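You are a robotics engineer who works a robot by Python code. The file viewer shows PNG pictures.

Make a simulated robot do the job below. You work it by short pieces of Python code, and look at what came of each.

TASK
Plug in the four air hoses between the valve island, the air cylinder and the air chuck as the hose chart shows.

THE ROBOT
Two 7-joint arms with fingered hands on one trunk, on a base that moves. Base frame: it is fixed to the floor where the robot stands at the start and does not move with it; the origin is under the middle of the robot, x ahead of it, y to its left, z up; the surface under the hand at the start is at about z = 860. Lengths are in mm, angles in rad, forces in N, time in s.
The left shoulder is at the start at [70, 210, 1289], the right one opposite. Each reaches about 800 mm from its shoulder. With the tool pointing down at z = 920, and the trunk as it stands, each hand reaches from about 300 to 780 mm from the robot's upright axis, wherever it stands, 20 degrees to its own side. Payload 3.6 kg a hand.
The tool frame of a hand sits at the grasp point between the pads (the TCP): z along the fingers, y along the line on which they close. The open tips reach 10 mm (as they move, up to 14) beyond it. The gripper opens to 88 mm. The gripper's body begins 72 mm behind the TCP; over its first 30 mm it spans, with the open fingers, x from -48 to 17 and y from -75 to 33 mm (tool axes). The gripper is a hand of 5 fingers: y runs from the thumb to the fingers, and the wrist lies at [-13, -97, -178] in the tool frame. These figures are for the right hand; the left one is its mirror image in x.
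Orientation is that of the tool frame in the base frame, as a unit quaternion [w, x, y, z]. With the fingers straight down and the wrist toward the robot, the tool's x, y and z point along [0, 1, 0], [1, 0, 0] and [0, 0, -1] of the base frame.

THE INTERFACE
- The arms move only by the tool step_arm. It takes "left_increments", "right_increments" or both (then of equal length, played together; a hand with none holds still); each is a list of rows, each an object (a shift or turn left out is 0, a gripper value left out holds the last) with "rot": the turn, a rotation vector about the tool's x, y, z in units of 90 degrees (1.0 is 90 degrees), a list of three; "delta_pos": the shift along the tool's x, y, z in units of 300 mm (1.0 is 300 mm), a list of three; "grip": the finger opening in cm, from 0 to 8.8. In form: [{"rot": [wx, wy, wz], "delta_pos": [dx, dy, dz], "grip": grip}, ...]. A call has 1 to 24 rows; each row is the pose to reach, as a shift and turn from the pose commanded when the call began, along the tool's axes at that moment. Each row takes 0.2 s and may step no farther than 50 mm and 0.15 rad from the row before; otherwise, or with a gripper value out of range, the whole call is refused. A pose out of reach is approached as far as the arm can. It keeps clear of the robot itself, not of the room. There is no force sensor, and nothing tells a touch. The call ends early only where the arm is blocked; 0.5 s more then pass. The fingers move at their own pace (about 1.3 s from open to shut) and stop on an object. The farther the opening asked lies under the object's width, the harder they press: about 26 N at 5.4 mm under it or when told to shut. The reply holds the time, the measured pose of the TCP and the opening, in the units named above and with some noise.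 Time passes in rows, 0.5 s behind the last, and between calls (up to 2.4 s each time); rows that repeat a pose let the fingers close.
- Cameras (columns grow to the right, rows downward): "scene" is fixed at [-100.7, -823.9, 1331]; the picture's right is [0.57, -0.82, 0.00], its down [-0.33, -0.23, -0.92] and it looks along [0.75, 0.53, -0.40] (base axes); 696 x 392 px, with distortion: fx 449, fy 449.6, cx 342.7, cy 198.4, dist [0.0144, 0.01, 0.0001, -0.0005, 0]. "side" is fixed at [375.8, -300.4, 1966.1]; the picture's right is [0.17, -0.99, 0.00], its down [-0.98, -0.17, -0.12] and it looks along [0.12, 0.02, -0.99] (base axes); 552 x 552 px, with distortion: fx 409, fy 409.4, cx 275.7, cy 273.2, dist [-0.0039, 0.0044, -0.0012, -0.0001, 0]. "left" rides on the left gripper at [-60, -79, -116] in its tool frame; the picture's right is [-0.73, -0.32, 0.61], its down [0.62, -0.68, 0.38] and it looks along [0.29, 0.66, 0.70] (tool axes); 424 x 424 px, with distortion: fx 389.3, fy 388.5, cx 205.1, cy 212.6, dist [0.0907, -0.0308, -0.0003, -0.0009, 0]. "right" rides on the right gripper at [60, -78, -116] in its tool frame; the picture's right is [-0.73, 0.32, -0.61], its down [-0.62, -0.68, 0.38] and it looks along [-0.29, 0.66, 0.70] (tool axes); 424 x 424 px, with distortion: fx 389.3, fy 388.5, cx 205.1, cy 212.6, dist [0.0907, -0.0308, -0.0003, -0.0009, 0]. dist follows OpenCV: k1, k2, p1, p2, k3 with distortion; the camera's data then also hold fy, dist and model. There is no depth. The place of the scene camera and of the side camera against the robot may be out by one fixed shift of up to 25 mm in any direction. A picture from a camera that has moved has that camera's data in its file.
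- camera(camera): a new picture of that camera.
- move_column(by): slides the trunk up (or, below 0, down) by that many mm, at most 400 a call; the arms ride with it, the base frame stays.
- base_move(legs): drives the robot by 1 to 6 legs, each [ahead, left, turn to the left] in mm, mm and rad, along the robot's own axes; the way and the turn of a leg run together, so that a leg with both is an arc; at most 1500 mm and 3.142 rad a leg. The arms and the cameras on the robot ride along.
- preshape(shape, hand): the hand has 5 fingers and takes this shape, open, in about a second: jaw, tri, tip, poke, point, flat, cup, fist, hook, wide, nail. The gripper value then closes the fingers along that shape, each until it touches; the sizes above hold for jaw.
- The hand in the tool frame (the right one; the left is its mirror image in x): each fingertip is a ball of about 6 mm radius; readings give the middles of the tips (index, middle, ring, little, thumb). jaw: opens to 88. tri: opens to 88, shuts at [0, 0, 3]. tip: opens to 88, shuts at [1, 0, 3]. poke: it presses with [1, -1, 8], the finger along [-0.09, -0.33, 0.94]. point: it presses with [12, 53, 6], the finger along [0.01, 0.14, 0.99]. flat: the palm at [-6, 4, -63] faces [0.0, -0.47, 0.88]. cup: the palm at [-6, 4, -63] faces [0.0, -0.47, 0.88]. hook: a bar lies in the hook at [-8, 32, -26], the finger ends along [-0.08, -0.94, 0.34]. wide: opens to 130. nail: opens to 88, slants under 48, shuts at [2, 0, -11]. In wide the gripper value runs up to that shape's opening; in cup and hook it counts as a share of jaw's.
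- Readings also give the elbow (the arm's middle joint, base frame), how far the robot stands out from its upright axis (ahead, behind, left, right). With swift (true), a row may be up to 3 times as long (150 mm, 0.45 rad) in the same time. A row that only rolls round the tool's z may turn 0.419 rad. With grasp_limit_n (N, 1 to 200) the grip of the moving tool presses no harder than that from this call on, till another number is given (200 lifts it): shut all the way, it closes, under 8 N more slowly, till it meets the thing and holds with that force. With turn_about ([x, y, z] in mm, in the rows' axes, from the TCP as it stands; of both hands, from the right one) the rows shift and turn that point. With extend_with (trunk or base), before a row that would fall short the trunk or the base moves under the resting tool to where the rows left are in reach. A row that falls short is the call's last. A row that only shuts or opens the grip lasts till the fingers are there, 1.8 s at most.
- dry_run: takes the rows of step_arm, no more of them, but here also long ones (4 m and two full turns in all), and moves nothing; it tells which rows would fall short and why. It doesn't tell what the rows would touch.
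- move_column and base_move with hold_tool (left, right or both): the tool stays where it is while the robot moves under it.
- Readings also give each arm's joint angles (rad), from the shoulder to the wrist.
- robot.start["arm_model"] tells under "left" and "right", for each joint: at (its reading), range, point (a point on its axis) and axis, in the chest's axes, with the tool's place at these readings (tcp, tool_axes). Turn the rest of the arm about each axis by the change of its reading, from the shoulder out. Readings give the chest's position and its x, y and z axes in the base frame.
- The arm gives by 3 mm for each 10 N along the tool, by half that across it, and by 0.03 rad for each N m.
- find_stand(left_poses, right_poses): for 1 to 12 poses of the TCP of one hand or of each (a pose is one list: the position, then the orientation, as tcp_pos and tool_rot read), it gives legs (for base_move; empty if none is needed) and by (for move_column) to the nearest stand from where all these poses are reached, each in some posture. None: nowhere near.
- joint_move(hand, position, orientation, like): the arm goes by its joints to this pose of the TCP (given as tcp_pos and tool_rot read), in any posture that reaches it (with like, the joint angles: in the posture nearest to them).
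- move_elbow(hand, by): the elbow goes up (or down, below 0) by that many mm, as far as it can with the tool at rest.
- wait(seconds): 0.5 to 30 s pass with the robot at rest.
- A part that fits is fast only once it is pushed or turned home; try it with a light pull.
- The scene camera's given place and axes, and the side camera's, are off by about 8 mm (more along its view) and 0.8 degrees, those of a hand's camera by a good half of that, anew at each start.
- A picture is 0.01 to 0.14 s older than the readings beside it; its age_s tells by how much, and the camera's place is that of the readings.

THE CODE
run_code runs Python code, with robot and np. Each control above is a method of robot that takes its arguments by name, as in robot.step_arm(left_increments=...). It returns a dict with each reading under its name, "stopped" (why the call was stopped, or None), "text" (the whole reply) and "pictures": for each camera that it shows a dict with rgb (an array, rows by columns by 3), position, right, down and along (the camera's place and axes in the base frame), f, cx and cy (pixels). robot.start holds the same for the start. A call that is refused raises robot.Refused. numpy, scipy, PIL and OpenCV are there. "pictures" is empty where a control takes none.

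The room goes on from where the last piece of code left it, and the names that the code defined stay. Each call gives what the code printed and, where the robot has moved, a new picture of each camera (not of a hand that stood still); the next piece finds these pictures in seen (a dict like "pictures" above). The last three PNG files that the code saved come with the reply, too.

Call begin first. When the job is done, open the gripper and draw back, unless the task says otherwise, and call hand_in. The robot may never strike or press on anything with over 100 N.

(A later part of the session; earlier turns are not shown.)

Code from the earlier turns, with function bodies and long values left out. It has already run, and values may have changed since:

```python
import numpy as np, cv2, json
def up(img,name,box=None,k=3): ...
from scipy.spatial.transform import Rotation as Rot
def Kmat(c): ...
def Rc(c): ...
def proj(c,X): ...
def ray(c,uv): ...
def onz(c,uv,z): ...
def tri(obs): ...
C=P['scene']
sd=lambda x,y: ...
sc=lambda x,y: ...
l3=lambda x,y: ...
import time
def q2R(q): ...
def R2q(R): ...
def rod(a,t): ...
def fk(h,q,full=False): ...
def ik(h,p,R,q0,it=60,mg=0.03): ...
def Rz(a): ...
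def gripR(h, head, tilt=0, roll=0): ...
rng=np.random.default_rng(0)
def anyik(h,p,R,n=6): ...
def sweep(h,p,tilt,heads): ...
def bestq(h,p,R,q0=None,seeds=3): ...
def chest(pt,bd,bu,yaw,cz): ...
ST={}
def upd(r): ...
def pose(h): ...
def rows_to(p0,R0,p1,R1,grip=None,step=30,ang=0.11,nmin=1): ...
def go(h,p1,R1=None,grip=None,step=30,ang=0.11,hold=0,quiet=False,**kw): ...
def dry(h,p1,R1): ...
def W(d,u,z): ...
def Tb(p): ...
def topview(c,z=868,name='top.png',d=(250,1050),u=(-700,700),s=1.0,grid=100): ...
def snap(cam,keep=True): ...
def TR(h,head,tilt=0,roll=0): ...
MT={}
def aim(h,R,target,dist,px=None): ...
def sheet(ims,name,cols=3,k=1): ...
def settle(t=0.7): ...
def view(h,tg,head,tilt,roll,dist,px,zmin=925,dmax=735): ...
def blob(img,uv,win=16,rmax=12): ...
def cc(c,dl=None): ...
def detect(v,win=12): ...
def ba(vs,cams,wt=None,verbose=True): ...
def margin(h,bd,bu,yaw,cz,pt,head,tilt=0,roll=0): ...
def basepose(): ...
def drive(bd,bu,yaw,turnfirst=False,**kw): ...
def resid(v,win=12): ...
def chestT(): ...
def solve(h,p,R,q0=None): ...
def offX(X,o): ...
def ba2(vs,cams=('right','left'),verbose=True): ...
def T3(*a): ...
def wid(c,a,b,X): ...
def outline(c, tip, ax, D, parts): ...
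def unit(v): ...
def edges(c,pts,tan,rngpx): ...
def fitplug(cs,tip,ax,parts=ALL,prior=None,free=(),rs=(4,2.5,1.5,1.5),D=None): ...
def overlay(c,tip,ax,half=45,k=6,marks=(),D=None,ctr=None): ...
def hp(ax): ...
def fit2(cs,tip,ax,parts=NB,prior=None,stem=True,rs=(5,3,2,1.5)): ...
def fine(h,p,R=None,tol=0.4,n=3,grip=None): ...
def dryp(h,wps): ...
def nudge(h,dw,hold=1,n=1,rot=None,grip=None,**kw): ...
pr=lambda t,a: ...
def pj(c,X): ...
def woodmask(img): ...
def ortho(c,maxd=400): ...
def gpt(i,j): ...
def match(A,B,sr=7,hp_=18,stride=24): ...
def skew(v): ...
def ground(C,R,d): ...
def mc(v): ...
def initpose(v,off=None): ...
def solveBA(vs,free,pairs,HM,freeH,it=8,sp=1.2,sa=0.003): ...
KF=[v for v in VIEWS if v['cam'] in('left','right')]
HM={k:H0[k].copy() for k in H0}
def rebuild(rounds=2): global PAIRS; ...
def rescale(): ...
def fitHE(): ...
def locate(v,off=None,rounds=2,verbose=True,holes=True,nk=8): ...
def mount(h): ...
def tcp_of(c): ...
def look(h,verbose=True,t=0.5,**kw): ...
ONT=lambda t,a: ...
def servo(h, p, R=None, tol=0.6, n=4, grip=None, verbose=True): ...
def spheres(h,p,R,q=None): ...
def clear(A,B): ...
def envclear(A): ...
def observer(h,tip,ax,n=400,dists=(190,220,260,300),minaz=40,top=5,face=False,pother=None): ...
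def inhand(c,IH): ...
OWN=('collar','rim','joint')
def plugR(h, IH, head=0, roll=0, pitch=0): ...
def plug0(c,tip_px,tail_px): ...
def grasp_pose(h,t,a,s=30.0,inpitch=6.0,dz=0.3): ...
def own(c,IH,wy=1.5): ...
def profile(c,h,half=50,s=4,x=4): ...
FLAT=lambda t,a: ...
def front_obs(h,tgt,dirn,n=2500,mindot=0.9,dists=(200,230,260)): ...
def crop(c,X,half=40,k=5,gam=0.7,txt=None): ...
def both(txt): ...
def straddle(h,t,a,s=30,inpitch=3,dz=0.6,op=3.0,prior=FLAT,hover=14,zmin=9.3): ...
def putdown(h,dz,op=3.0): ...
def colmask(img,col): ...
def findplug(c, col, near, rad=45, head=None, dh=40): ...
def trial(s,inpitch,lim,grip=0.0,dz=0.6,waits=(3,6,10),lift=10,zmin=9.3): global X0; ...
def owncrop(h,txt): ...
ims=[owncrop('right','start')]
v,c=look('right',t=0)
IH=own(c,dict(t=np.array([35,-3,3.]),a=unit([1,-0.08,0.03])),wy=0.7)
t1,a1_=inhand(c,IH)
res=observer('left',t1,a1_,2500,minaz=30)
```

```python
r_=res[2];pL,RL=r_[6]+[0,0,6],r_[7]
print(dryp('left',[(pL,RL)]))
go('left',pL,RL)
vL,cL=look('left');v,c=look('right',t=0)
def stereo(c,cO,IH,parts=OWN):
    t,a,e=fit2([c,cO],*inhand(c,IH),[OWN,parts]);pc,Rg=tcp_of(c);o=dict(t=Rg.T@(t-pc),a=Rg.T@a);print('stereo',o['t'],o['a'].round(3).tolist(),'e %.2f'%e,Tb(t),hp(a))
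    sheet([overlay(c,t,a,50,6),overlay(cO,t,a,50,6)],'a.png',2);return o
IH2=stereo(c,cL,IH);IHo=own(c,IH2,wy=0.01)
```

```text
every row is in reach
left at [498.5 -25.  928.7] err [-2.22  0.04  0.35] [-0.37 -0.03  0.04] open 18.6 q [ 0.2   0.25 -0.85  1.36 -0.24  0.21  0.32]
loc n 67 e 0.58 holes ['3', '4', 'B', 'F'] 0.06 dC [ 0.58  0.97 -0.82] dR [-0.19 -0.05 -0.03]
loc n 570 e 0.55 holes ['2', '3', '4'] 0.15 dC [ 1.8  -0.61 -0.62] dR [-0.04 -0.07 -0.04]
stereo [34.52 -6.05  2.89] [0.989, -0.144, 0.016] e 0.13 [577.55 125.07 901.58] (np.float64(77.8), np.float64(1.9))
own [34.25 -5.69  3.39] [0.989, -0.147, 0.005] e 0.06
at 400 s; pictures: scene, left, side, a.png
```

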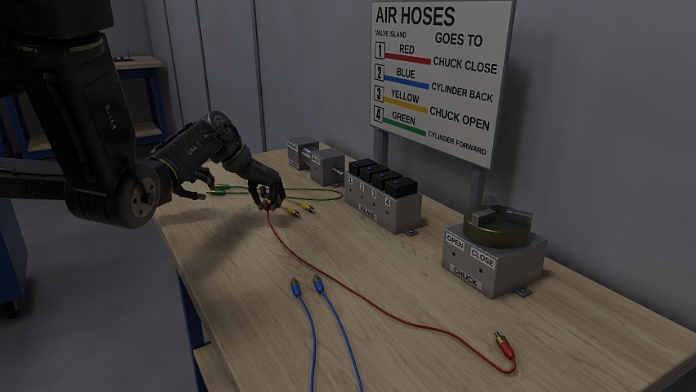

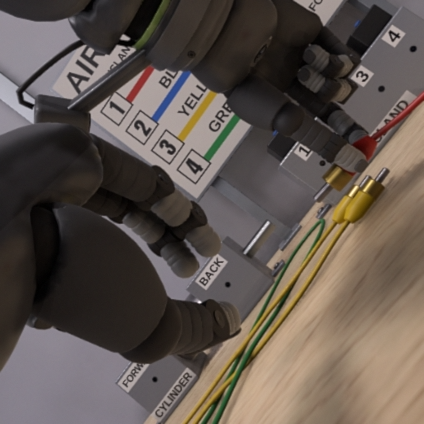

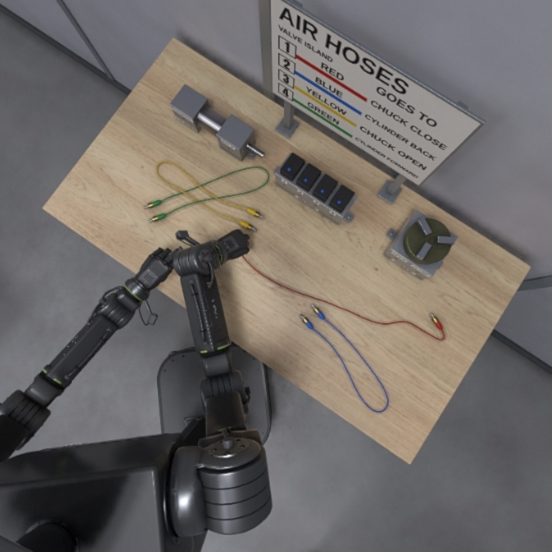

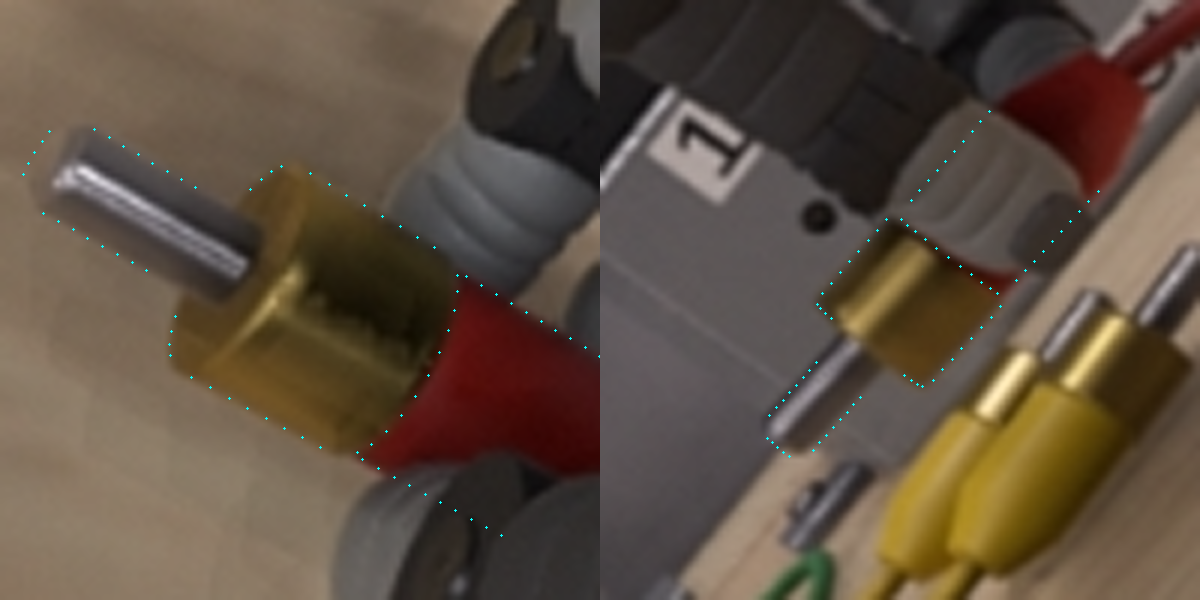

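```python
IH=IH2
k1,k3,k4=mc(KF[1]),mc(KF[3]),mc(KF[4])
print('LED3',[ (Tb(x[0]),x[1]) for x in [tri([(k1,(184.5,151.5)),(k3,(210,81)),(k4,(162,58))])]])
sheet([KF[i]['rgb'] for i in(8,10,20,4)],'b.png',2,2)
go('left',W(440,330,980),TR('left',-90,0,35))
r=drive(66,310,40,hold_tool='right');print(r['text'])
```

```text
LED3 [(array([798.91, -27.77, 967.58]), [0.0, 0.1, 0.1])]
left at [535.4 118.6 981.8] err [-1.83  0.78  1.8 ] [-0.21  0.04  0.22] open 18.6 q [ 0.56  0.64 -1.09  1.56  0.13 -0.12  0.69]
base [ 70.14 300.66  39.45] L [465.38 699.36 982.1 ] R [570.22  89.75 904.  ]
clock: 410.8
left_tcp_pos: [713.5, 443.4, 982.1]
left_tool_rot: [0.256, 0.811, 0.502, 0.158]
left_opening: 18.6
left_shape: tri
left_fingertips: [[-7.3, 16.1, 2.6], [7.2, 15.6, 3.0], [20.9, -4.7, -46.6], [29.5, -7.1, -52.4], [0.0, -16.6, 2.3]]
left_joint angles: [0.559, 0.632, -1.093, 1.545, 0.134, -0.117, 0.688]
left_elbow: [306.1, 661.7, 1154.1]
right_tcp_pos: [556.1, -154.8, 904.0]
right_tool_rot: [-0.012, 0.923, 0.384, 0.026]
right_opening: 9.6
right_shape: tri
right_fingertips: [[7.0, 9.4, 3.5], [-8.0, 12.2, 3.4], [-20.6, -5.6, -52.3], [-31.2, -6.3, -56.0], [0.2, -12.6, 2.6]]
right_joint angles: [-0.668, 0.311, 0.492, 2.005, 0.066, -1.016, 0.929]
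right_elbow: [184.6, -81.0, 1128.6]
trunk travel left (down, up): [-907.0, 33.0]
robot x, y, heading: [188.5, 244.5, 0.261]
stands out: [589.0, 267.0, 448.0, 531.0]
chest position: [188.0, 248.2, 1371.1]
chest axes: [[0.9663, 0.2573, -0.0013], [-0.2573, 0.9663, 0.0004], [0.0014, -0.0001, 1.0]]
at 411 s; pictures: scene, left, side, b.png
```

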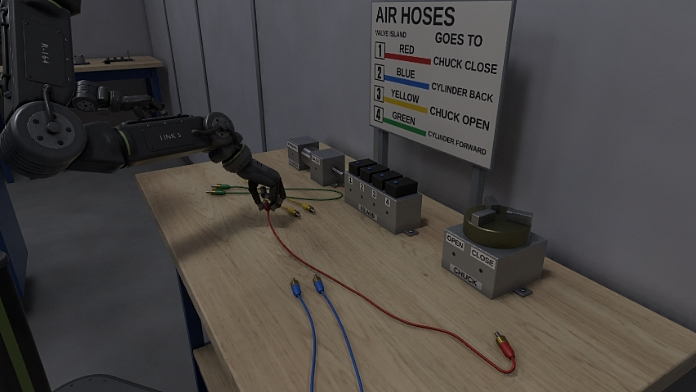

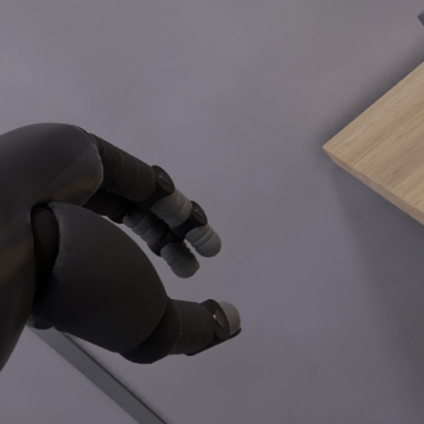

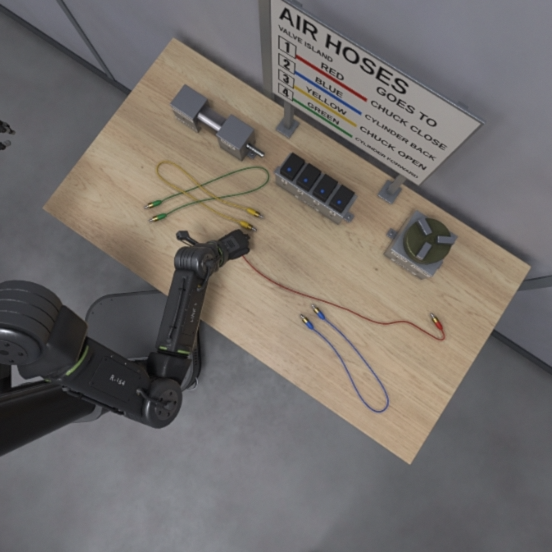

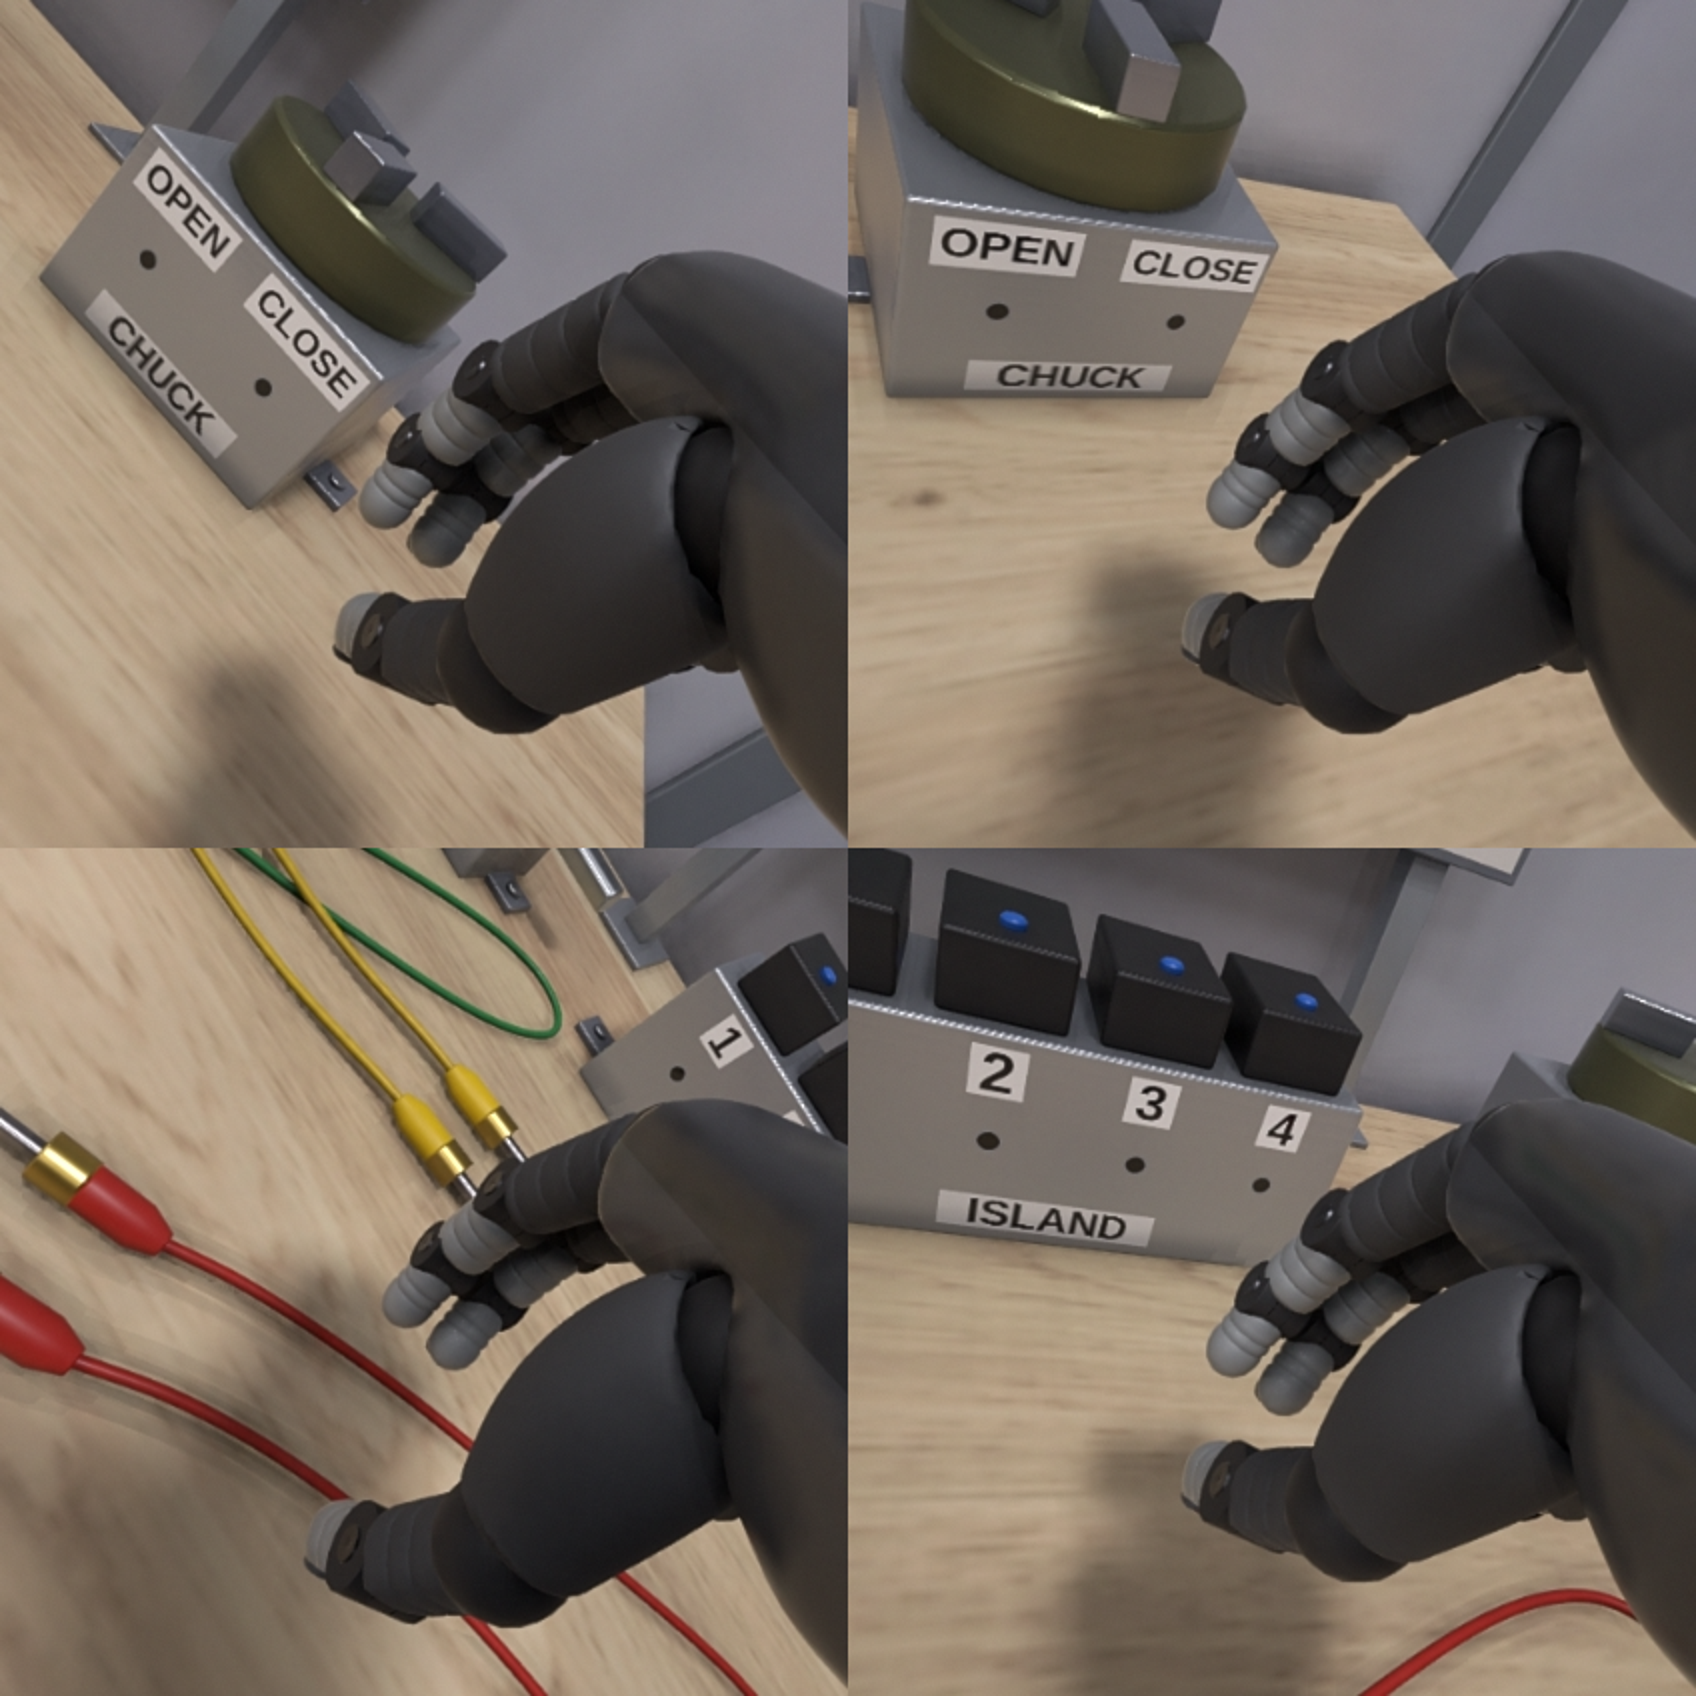

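```python
print('jaw',[(Tb(x[0]),x[1]) for x in [tri([(mc(KF[8]),(178,65.5)),(mc(KF[10]),(141,25.5))]),tri([(mc(KF[8]),(115,80)),(mc(KF[10]),(30,99))]) ,tri([(mc(KF[8]),(77,62)),(mc(KF[10]),(30,99))])]])
NRM=W(1,0.002,0)
def tippose(h,IH,tip,head=0.1,roll=0,pitch=0):
    R=plugR(h,IH,head,roll,pitch);return np.array(tip)-R@IH['t'],R
wp=[(W(600,75,908),TR('right',40,1)),(W(635,68,908),TR('right',12,1)),tippose('right',IH,HM['1']-NRM*70)]
print(dryp('right',wp+[tippose('right',IH,HM['1']+NRM*15)]))
for w in wp:go('right',*w,step=15,ang=0.08)
v,c=look('right');IHo=own(c,IH,wy=0.3)
sheet([overlay(c,*inhand(c,IHo),60,5,marks=[HM['1']])],'a.png',1)
```

```text
jaw [(array([ 787.94, -305.47,  989.54]), [0.1, 0.1]), (array([ 810.34, -260.55,  931.35]), [10.9, 10.9]), (array([ 779.86, -252.15,  939.16]), [0.2, 0.2])]
every row is in reach
right at [ 576.6 -180.2  908. ] err [-0.48  0.37  0.  ] [-0.03  0.07  0.13] open 9.6 q [-0.37  0.21  0.54  1.9  -0.22 -1.38  1.17]
right at [ 609.  -201.5  906.8] err [ 2.98 -0.05 -1.2 ] [-0.14 -0.14  0.21] open 9.1 q [ 0.18 -0.06  0.93  1.66 -0.75 -1.41  1.12]
right at [ 641.  -213.8  905. ] err [-1.01  0.5   0.73] [-0.02  0.08  0.05] open 10.5 q [ 0.51 -0.01  1.14  1.35 -1.09 -1.41  1.37]
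loc n 1085 e 0.43 holes [] 0.00 dC [ 1.85 -0.06 -0.89] dR [-0.03  0.09 -0.01]
own [35.5  -5.45  0.73] [0.994, -0.108, -0.013] e 0.06
at 417 s; pictures: scene, right, side, a.png
```

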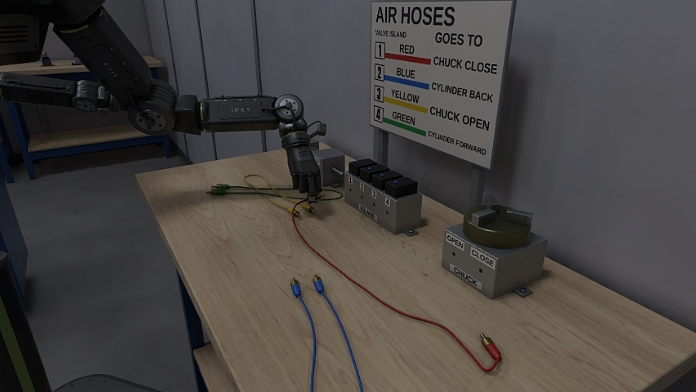

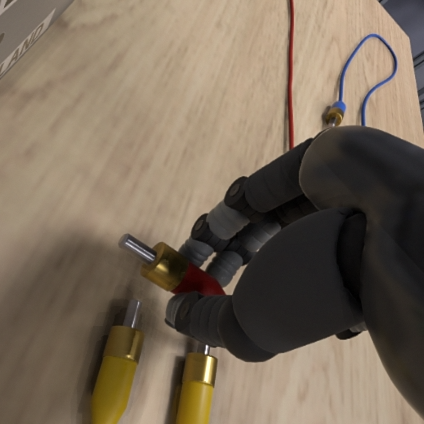

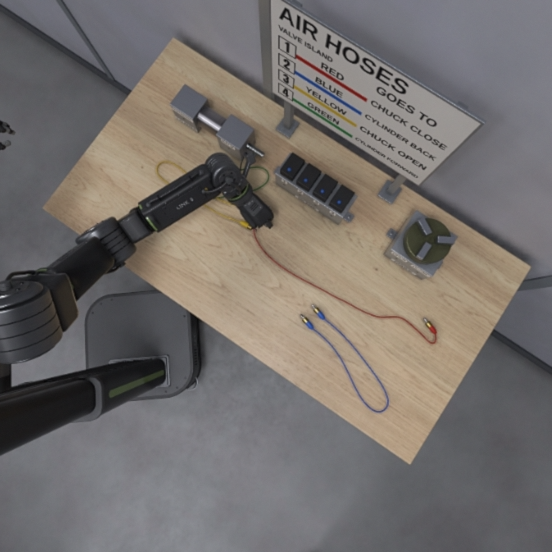

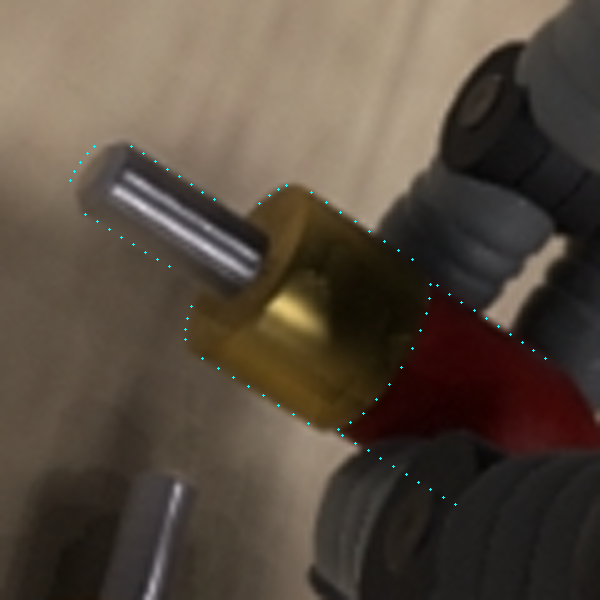

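```python
r=upd(robot.move_elbow(hand='right',by=70));print(ST['right_joint angles'],ST['right_elbow'],Tb(pose('right')[0]))
def portobs(h,key,pother,n=3000,dists=(260,300,340,380,420,460),minang=38,maxang=75,top=5):
    o='right' if h=='left' else 'left';sg=1 if h=='right' else -1;yaw=basepose()[2];cp,cR=chestT()
    qo,_=ik(o,cR.T@(pother[0]-cp),cR.T@pother[1],np.array(ST[o+'_joint angles']))
    So=spheres(o,*pother,qo)+spheres(o,*pose(o),np.array(ST[o+'_joint angles']));Co=pother[0]+pother[1]@MT[o][1];tgt=HM[key]-NRM*15;res=[];pr=lambda v:unit(v-NRM*(v@NRM))
    for i in range(n):
        a_=(sg*rng.uniform(70,230),rng.uniform(-35,45),-sg*rng.uniform(0,65));R=TR(h,*a_);d=rng.choice(dists);px=(205-sg*rng.uniform(60,140),rng.uniform(90,330))
        p=aim(h,R,tgt,d,px);w=unit(p+R@MT[h][1]-tgt);ang=np.degrees(np.arccos(-w@NRM))
        if not(minang<ang<maxang) or envclear(spheres(h,p,R))<25:continue
        az=np.degrees(np.arccos(pr(w)@pr(Co-tgt)));az=min(az,180-az)
        if az<25:continue
        q,ok=ik(h,cR.T@(p-cp),cR.T@R,np.array(ST[h+'_joint angles']),40,0.12)
        if not ok or q[1]<-0.15 or q[3]<0.35:continue
        Sh=spheres(h,p,R,q);cl=clear(Sh,So)
        if envclear(Sh)<25 or cl<25:continue
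        res.append((np.sin(np.radians(az))*300/d,np.array(a_),d,az,ang,cl,p,R,q))
    res.sort(key=lambda r:-r[0])
    for r in res[:top]:print('%.2f'%r[0],r[1],r[2],'az %.0f ang %.0f cl %.0f'%r[3:6],Tb(r[6]),r[8])
    return res[:top]
res=portobs('left','1',tippose('right',IHo,HM['1']),6000)
```

```text
[0.881, -0.073, 1.655, 1.351, -1.531, -1.026, 1.262] [536.3, 114.3, 1172.5] [671.4   71.02 905.9 ]
at 418 s; pictures: scene, side
```

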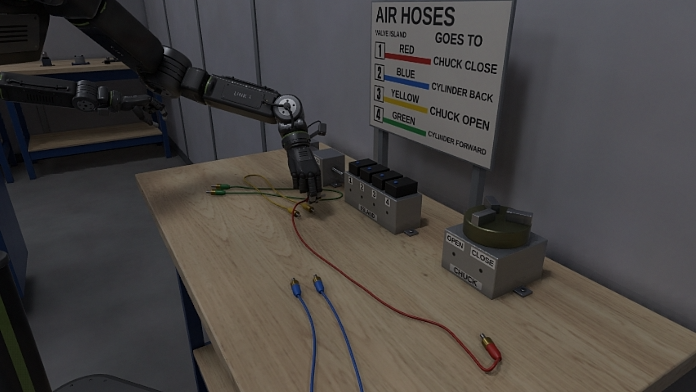

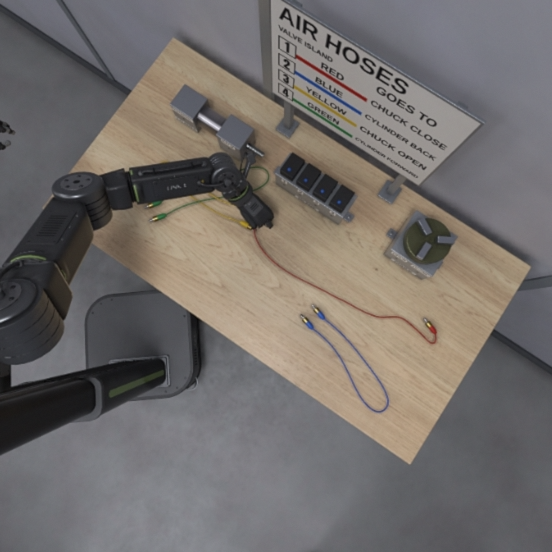

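```python
t0=time.time();res=portobs('left','1',tippose('right',IHo,HM['1']),14000,dists=(380,420,460,500,540,580),minang=30);print(time.time()-t0)
```

```text
0.48 [-131.92   -0.09   51.09] 500 az 53 ang 42 cl 113 [534.83 356.24 922.95] [ 0.59 -0.13 -1.43  0.73 -0.04  0.6   0.6 ]
0.47 [-150.24  -30.64   49.94] 500 az 52 ang 32 cl 72 [484.36 297.08 949.23] [ 0.22 -0.04 -1.19  1.2  -0.43  0.32  0.27]
0.47 [-134.3   -12.13   45.64] 500 az 51 ang 37 cl 96 [509.59 337.57 925.74] [ 0.4  -0.02 -1.3   1.11 -0.23  0.23  0.45]
0.47 [-143.36  -16.8    39.69] 500 az 51 ang 42 cl 103 [534.69 360.01 924.91] [ 0.64 -0.04 -1.52  1.   -0.1   0.25  0.51]
0.46 [-152.23  -24.34   37.62] 500 az 50 ang 49 cl 110 [575.76 392.86 941.56] [ 0.8  -0.12 -1.61  0.79 -0.05  0.41  0.53]
56.92895436286926
at 418 s; pictures: none, as the robot has not moved
```

```python
r_=res[0];pL,RL=r_[6]+[0,0,10],r_[7]
print(dryp('left',[(pL+W(-30,120,30),RL),(pL,RL)]))
go('left',pL+W(-30,120,30),RL);go('left',pL,RL)
p,R=tippose('right',IHo,HM['1']-NRM*20)
go('right',p,R,step=15)
v,c=look('right');IHo=own(c,IHo,wy=0.3);vL,cL=look('left',t=0)
IH2=stereo(c,cL,IHo);t,a=inhand(c,IH2);print('tip-hole',Tb(t-HM['1']))
```

```text
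every row is in reach
left at [655.  222.8 961.7] err [-1.87 -1.21 -1.25] [-0.06 -0.22 -0.12] open 18.6 q [ 0.72  0.24 -1.5   1.11  0.04  0.58  0.7 ]
left at [634.1 103.8 932.9] err [-0.31  1.43 -0.05] [ 0.24  0.1  -0.11] open 18.6 q [ 0.61 -0.08 -1.48  0.83  0.02  0.55  0.58]
right at [ 686.1 -236.2  902. ] err [-0.49 -1.06 -1.11] [ 0.18  0.38 -0.15] open 9.1 q [ 0.91  0.09  1.63  1.04 -1.65 -1.07  1.39]
loc n 748 e 0.55 holes [] 0.00 dC [ 0.79 -0.32 -1.03] dR [-0.05 -0.04 -0.02]
own [34.84 -7.06  1.03] [0.988, -0.156, 0.001] e 0.08
loc n 3 e 0.88 holes ['1', '4', 'B', 'F'] 0.08 dC [ 1.33  1.61 -0.71] dR [-0.22 -0.05 -0.16]
stereo [35.36 -7.57  0.69] [0.989, -0.137, 0.055] e 0.16 [758.53  72.21 899.83] (np.float64(1.6), np.float64(-4.3))
tip-hole [-19.61  -0.24  -2.1 ]
at 424 s; pictures: scene, right, left, side, a.png
```

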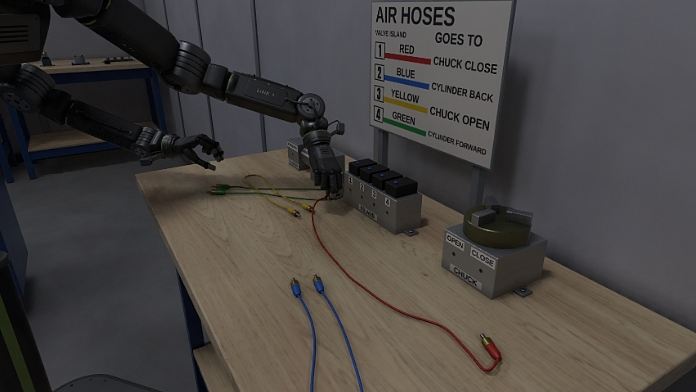

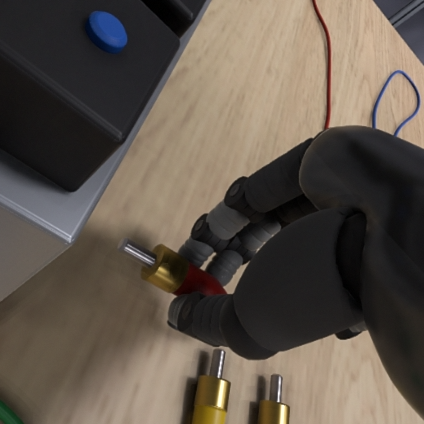

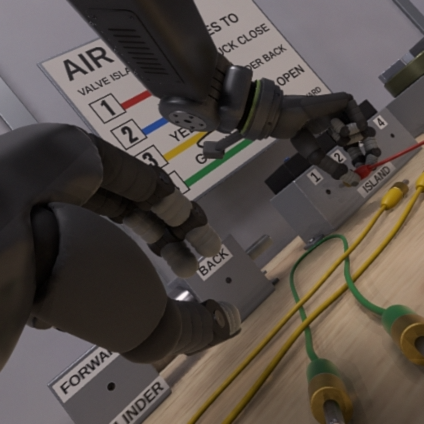

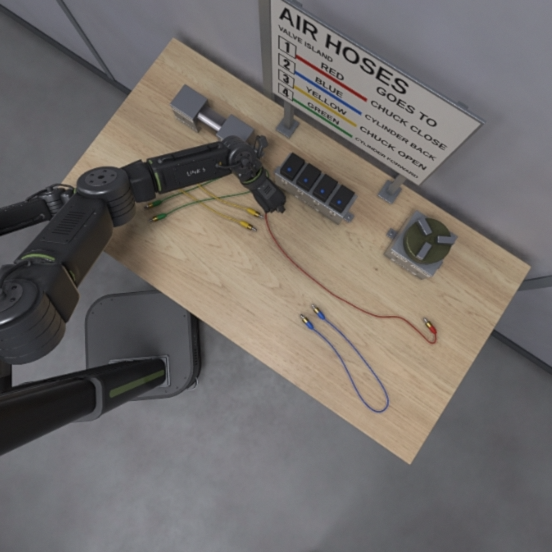

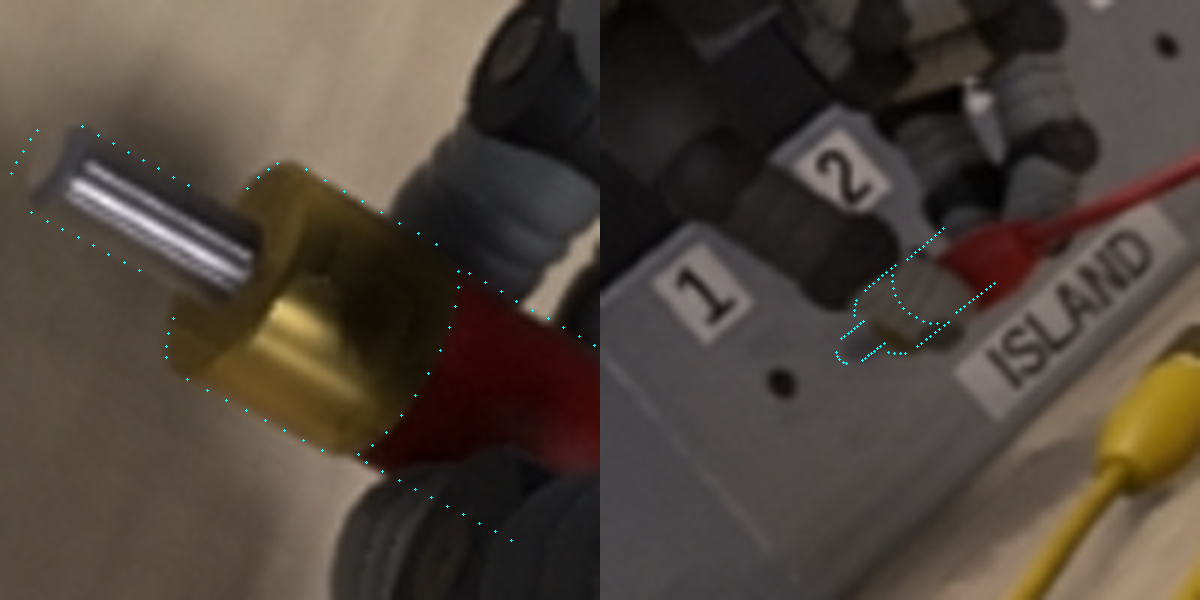

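```python
def avg(c,n=4):
    o=dict(c);ims=[c['rgb'].astype(float)]+[robot.camera(camera=c['cam'])['pictures'][c['cam']]['rgb'].astype(float) for _ in range(n-1)]
    o['rgbf']=np.mean(ims,0);o['rgb']=o['rgbf'].round().astype(np.uint8);o['sd']=np.std(ims,0).mean();return o
def strip(c,key,s0=-45,s1=10,w=14,k=10,lines=True):
    # picture resampled along the port's axis (horizontal), across it as seen by this camera (vertical, mm)
    X0=HM[key];l=unit(np.cross(unit(c['position']-X0),NRM));l=l if l[2]<0 else -l
    S_,Wv=np.meshgrid(np.arange(s0,s1,1/k),np.arange(-w,w,1/k));uv,_=pj(c,X0+S_[...,None]*NRM+Wv[...,None]*l);uv=uv.astype('f4')
    im=cv2.remap(c.get('rgbf',c['rgb']).astype('f4'),uv[...,0],uv[...,1],cv2.INTER_CUBIC);lo,hi=np.percentile(im,1),np.percentile(im,99)
    im=(np.clip((im-lo)/(hi-lo),0,1)*255).astype(np.uint8)
    if lines:
        for y in(-7.35,-2.95,2.95,7.35):
            for x_ in range(0,im.shape[1],12):cv2.circle(im,(x_,int((y+w)*k)),1,(0,255,255),-1)
        cv2.drawMarker(im,(int(-s0*k),int(w*k)),(255,0,255),0,10,1)
    cv2.putText(im,c['cam']+' down='+str(Tb(l)),(3,14),0,0.45,(255,255,0),1);return im
cLa=avg(cL,5);ca=avg(c,3);print(cLa['sd'],ca['sd'])
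IHo=own(ca,IHo,wy=0.3);t,a=inhand(c,IHo);print(Tb(t-HM['1']),hp(a))
sheet([strip(cLa,'1',-70,10,16,12),strip(ca,'1',-70,10,16,12)],'a.png',1)
```

```text
4.465918460197607 4.022214802893285
own [34.8  -7.08  0.99] [0.987, -0.159, -0.004] e 0.07
[-20.23  -0.66  -2.38] (np.float64(2.9), np.float64(-0.9))
at 424 s; pictures: a.png
```

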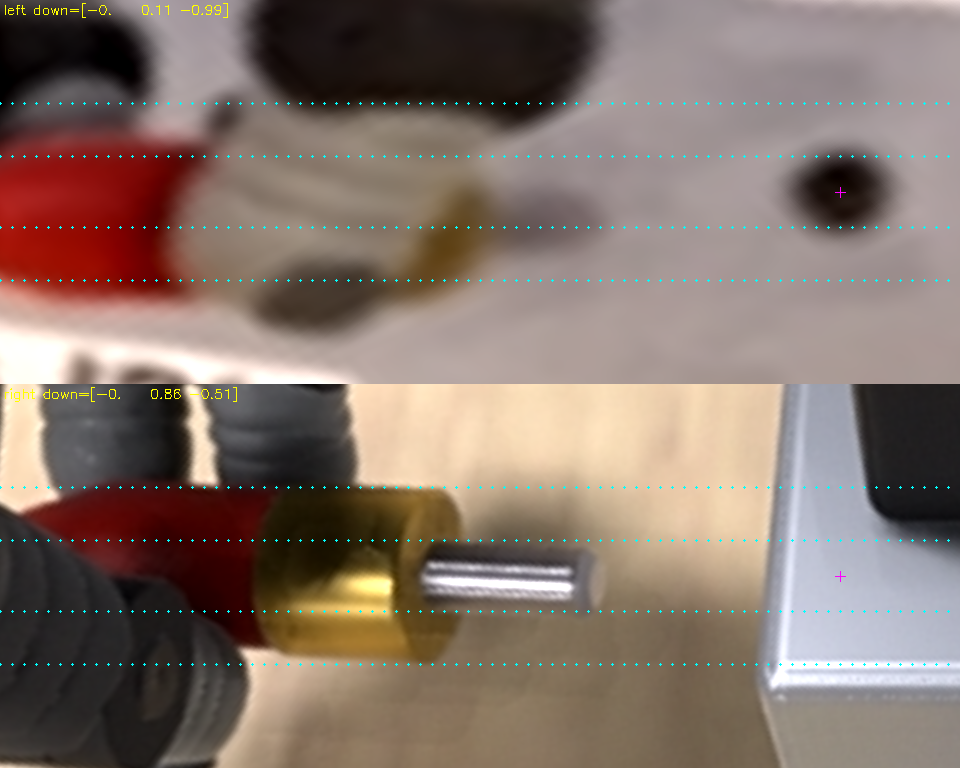

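```python
def meas(h,key,IH,wy=0.3,n=2,t=0):
    if t:settle(t)
    v=snap(h,False);v=avg(v,n);c=locate(v,verbose=False,rounds=2);IH=own(c,IH,wy);t_,a=inhand(c,IH)
    e=t_-HM[key];print('  tip-hole',Tb(e),'head/pitch',np.array(hp(a)),'n',v['n']);return c,IH,t_,a
def corr(h,c,IH,tipgoal,ang=True,gain=1.0):
    pc,Rg=tcp_of(c);t,a=inhand(c,IH);w=np.cross(a,NRM) if ang else np.zeros(3)
    Rw=Rot.from_rotvec(w).as_matrix();d=tipgoal-(pc+Rw@(t-pc))
    nudge(h,d*gain,rot=w,n=max(1,int(np.ceil(np.linalg.norm(d)/8)),int(np.ceil(np.linalg.norm(w)/0.06))),hold=1)
def align(h,key,IH,so=9,tol=0.35,n=6,c=None,bias=np.zeros(3)):
    for i in range(n+1):
        c,IH,t,a=meas(h,key,IH);e=t-HM[key]-bias;lat=np.linalg.norm(e-NRM*(e@NRM));an=np.degrees(np.linalg.norm(np.cross(a,NRM)))
        if (lat<tol and an<2.0 and abs(e@NRM+so)<2.5) or i==n:break
        goal=HM[key]+bias-NRM*so
        if abs(e@NRM+so)<1.5:goal=HM[key]+bias+NRM*(e@NRM)
        corr(h,c,IH,goal,ang=an>1.5)
    return c,IH
c,IHo=align('right','1',IHo,so=9)
cLa=avg(cL|{'rgb':snap('left',False)['rgb']},4)
sheet([strip(cLa,'1',-70,10,16,12),strip(c,'1',-70,10,16,12)],'a.png',1)
```

```text
own [34.79 -7.1   0.94] [0.987, -0.16, -0.007] e 0.06
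  tip-hole [-20.23  -0.62  -2.31] head/pitch [ 3.  -0.7] n 733
own [34.85 -7.24  0.85] [0.987, -0.16, -0.003] e 0.05
  tip-hole [-8.9  -0.65  0.54] head/pitch [ 0.1 -0.2] n 525
own [35.06 -6.65 -0.53] [0.987, -0.152, -0.046] e 0.07
  tip-hole [-8.78 -0.38  1.57] head/pitch [-0.4  2.3] n 524
own [35.23 -6.16 -0.74] [0.988, -0.142, -0.053] e 0.06
  tip-hole [-9.4  -0.03 -0.07] head/pitch [-0.5  0.6] n 482
at 427 s; pictures: scene, right, side, a.png
```

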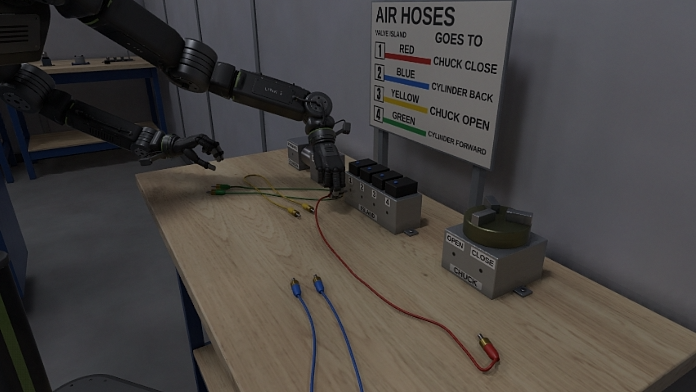

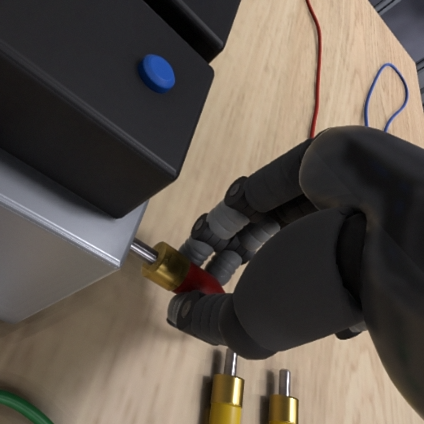

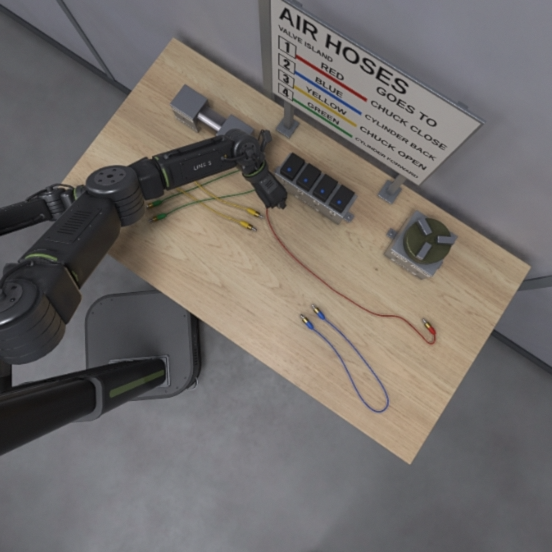

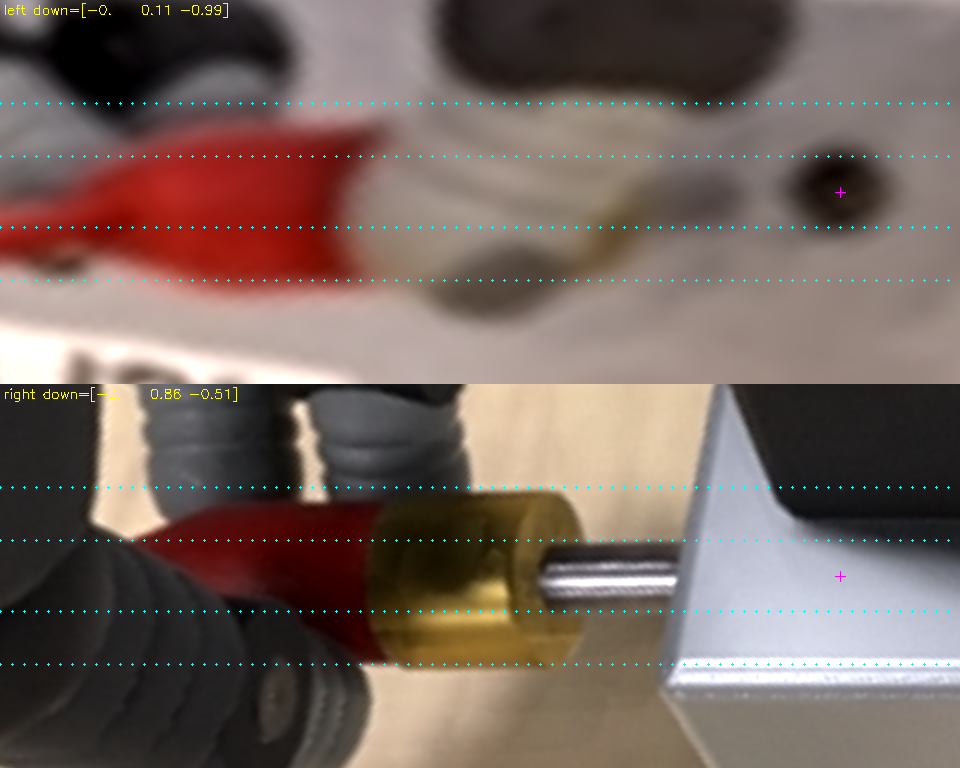

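```python
def check(h,key,IH,cO=None,name='a.png'):
    v=avg(snap(h,False),2);c=locate(v,verbose=False);pc,Rg=tcp_of(c);t,a=inhand(c,IH)
    print('tcp',Tb(pc),'read',Tb(pose(h)[0]),'tip if no slip',Tb(t-HM[key]),'n',v['n'],'open',ST[h+'_opening'],[ST[h+'_fingertips'][i] for i in(0,1,4)])
    ims=[strip(c,key,-70,10,16,12)]
    if cO is not None:ims.insert(0,strip(avg(cO|{'rgb':snap(cO['cam'],False)['rgb']},4),key,-70,10,16,12))
    if name:sheet(ims,name,1)
    return c,ims
nudge('right',NRM*14.5,n=5,hold=1)
c,ims=check('right','1',IHo,cL)
```

```text
tcp [746.85  70.9  901.94] read [745.84  71.65 901.6 ] tip if no slip [ 4.45 -0.75 -0.87] n 204 open 10.6 [[6.6, 9.1, 3.3], [-6.8, 12.3, 3.7], [-1.5, -11.4, 2.5]]
at 428 s; pictures: scene, right, side, a.png
```

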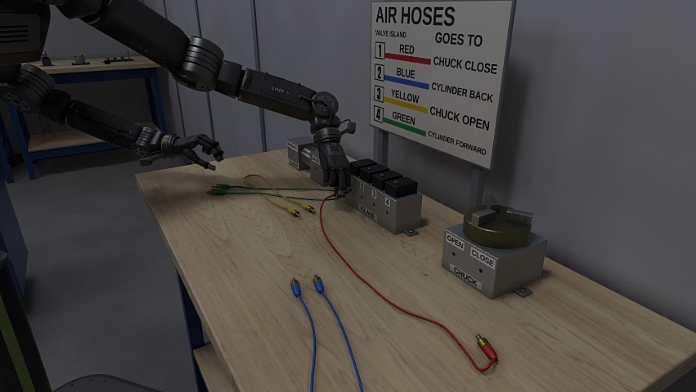

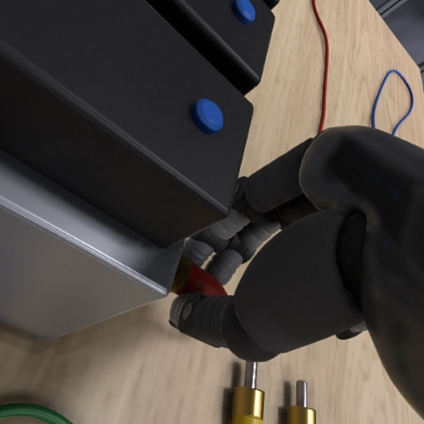

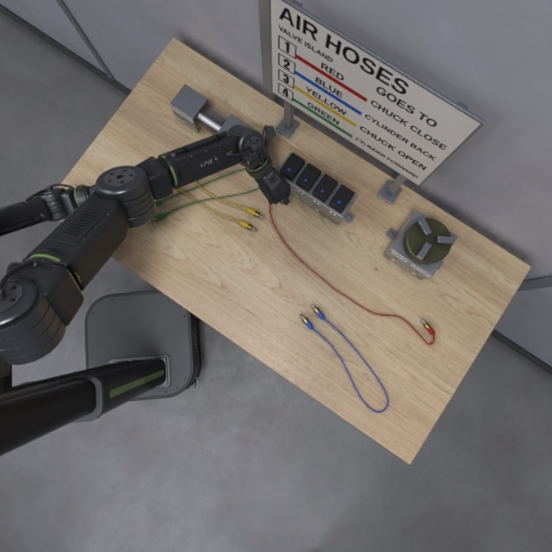

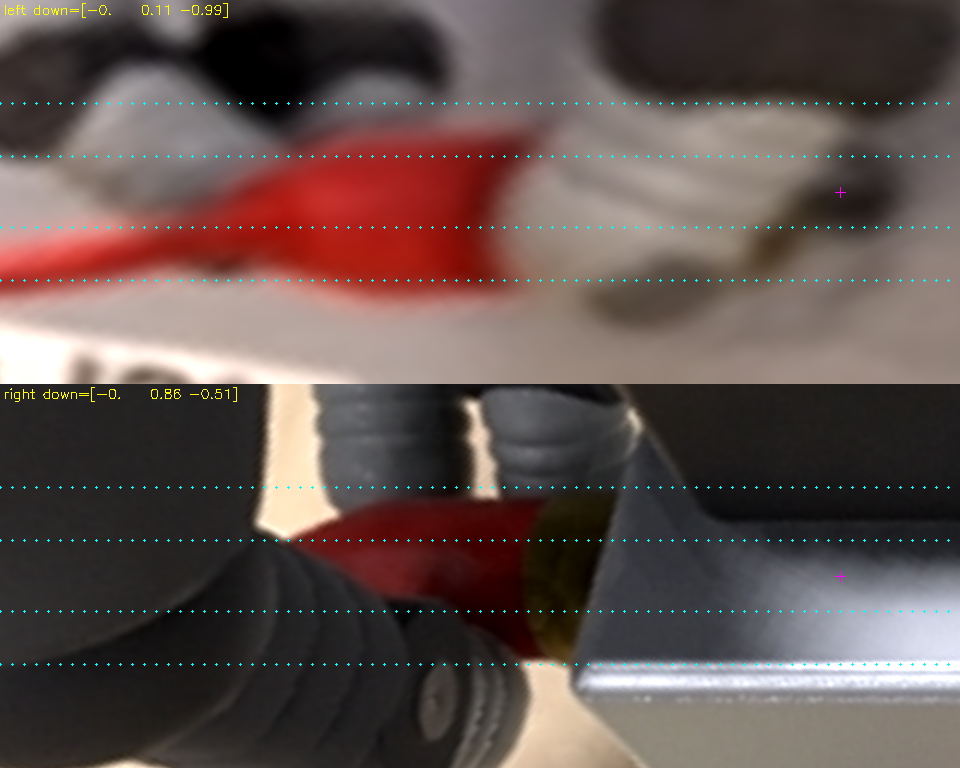

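```python
nudge('right',NRM*5+W(0,0.5,1.0),n=3,hold=1)
c,ims=check('right','1',IHo,cL)
```

```text
tcp [752.12  71.73 903.14] read [751.25  72.57 903.4 ] tip if no slip [9.73 0.06 0.32] n 156 open 9.1 [[6.6, 9.1, 3.3], [-7.1, 10.9, 2.7], [-1.1, -12.0, 3.3]]
at 429 s; pictures: scene, right, side, a.png
```

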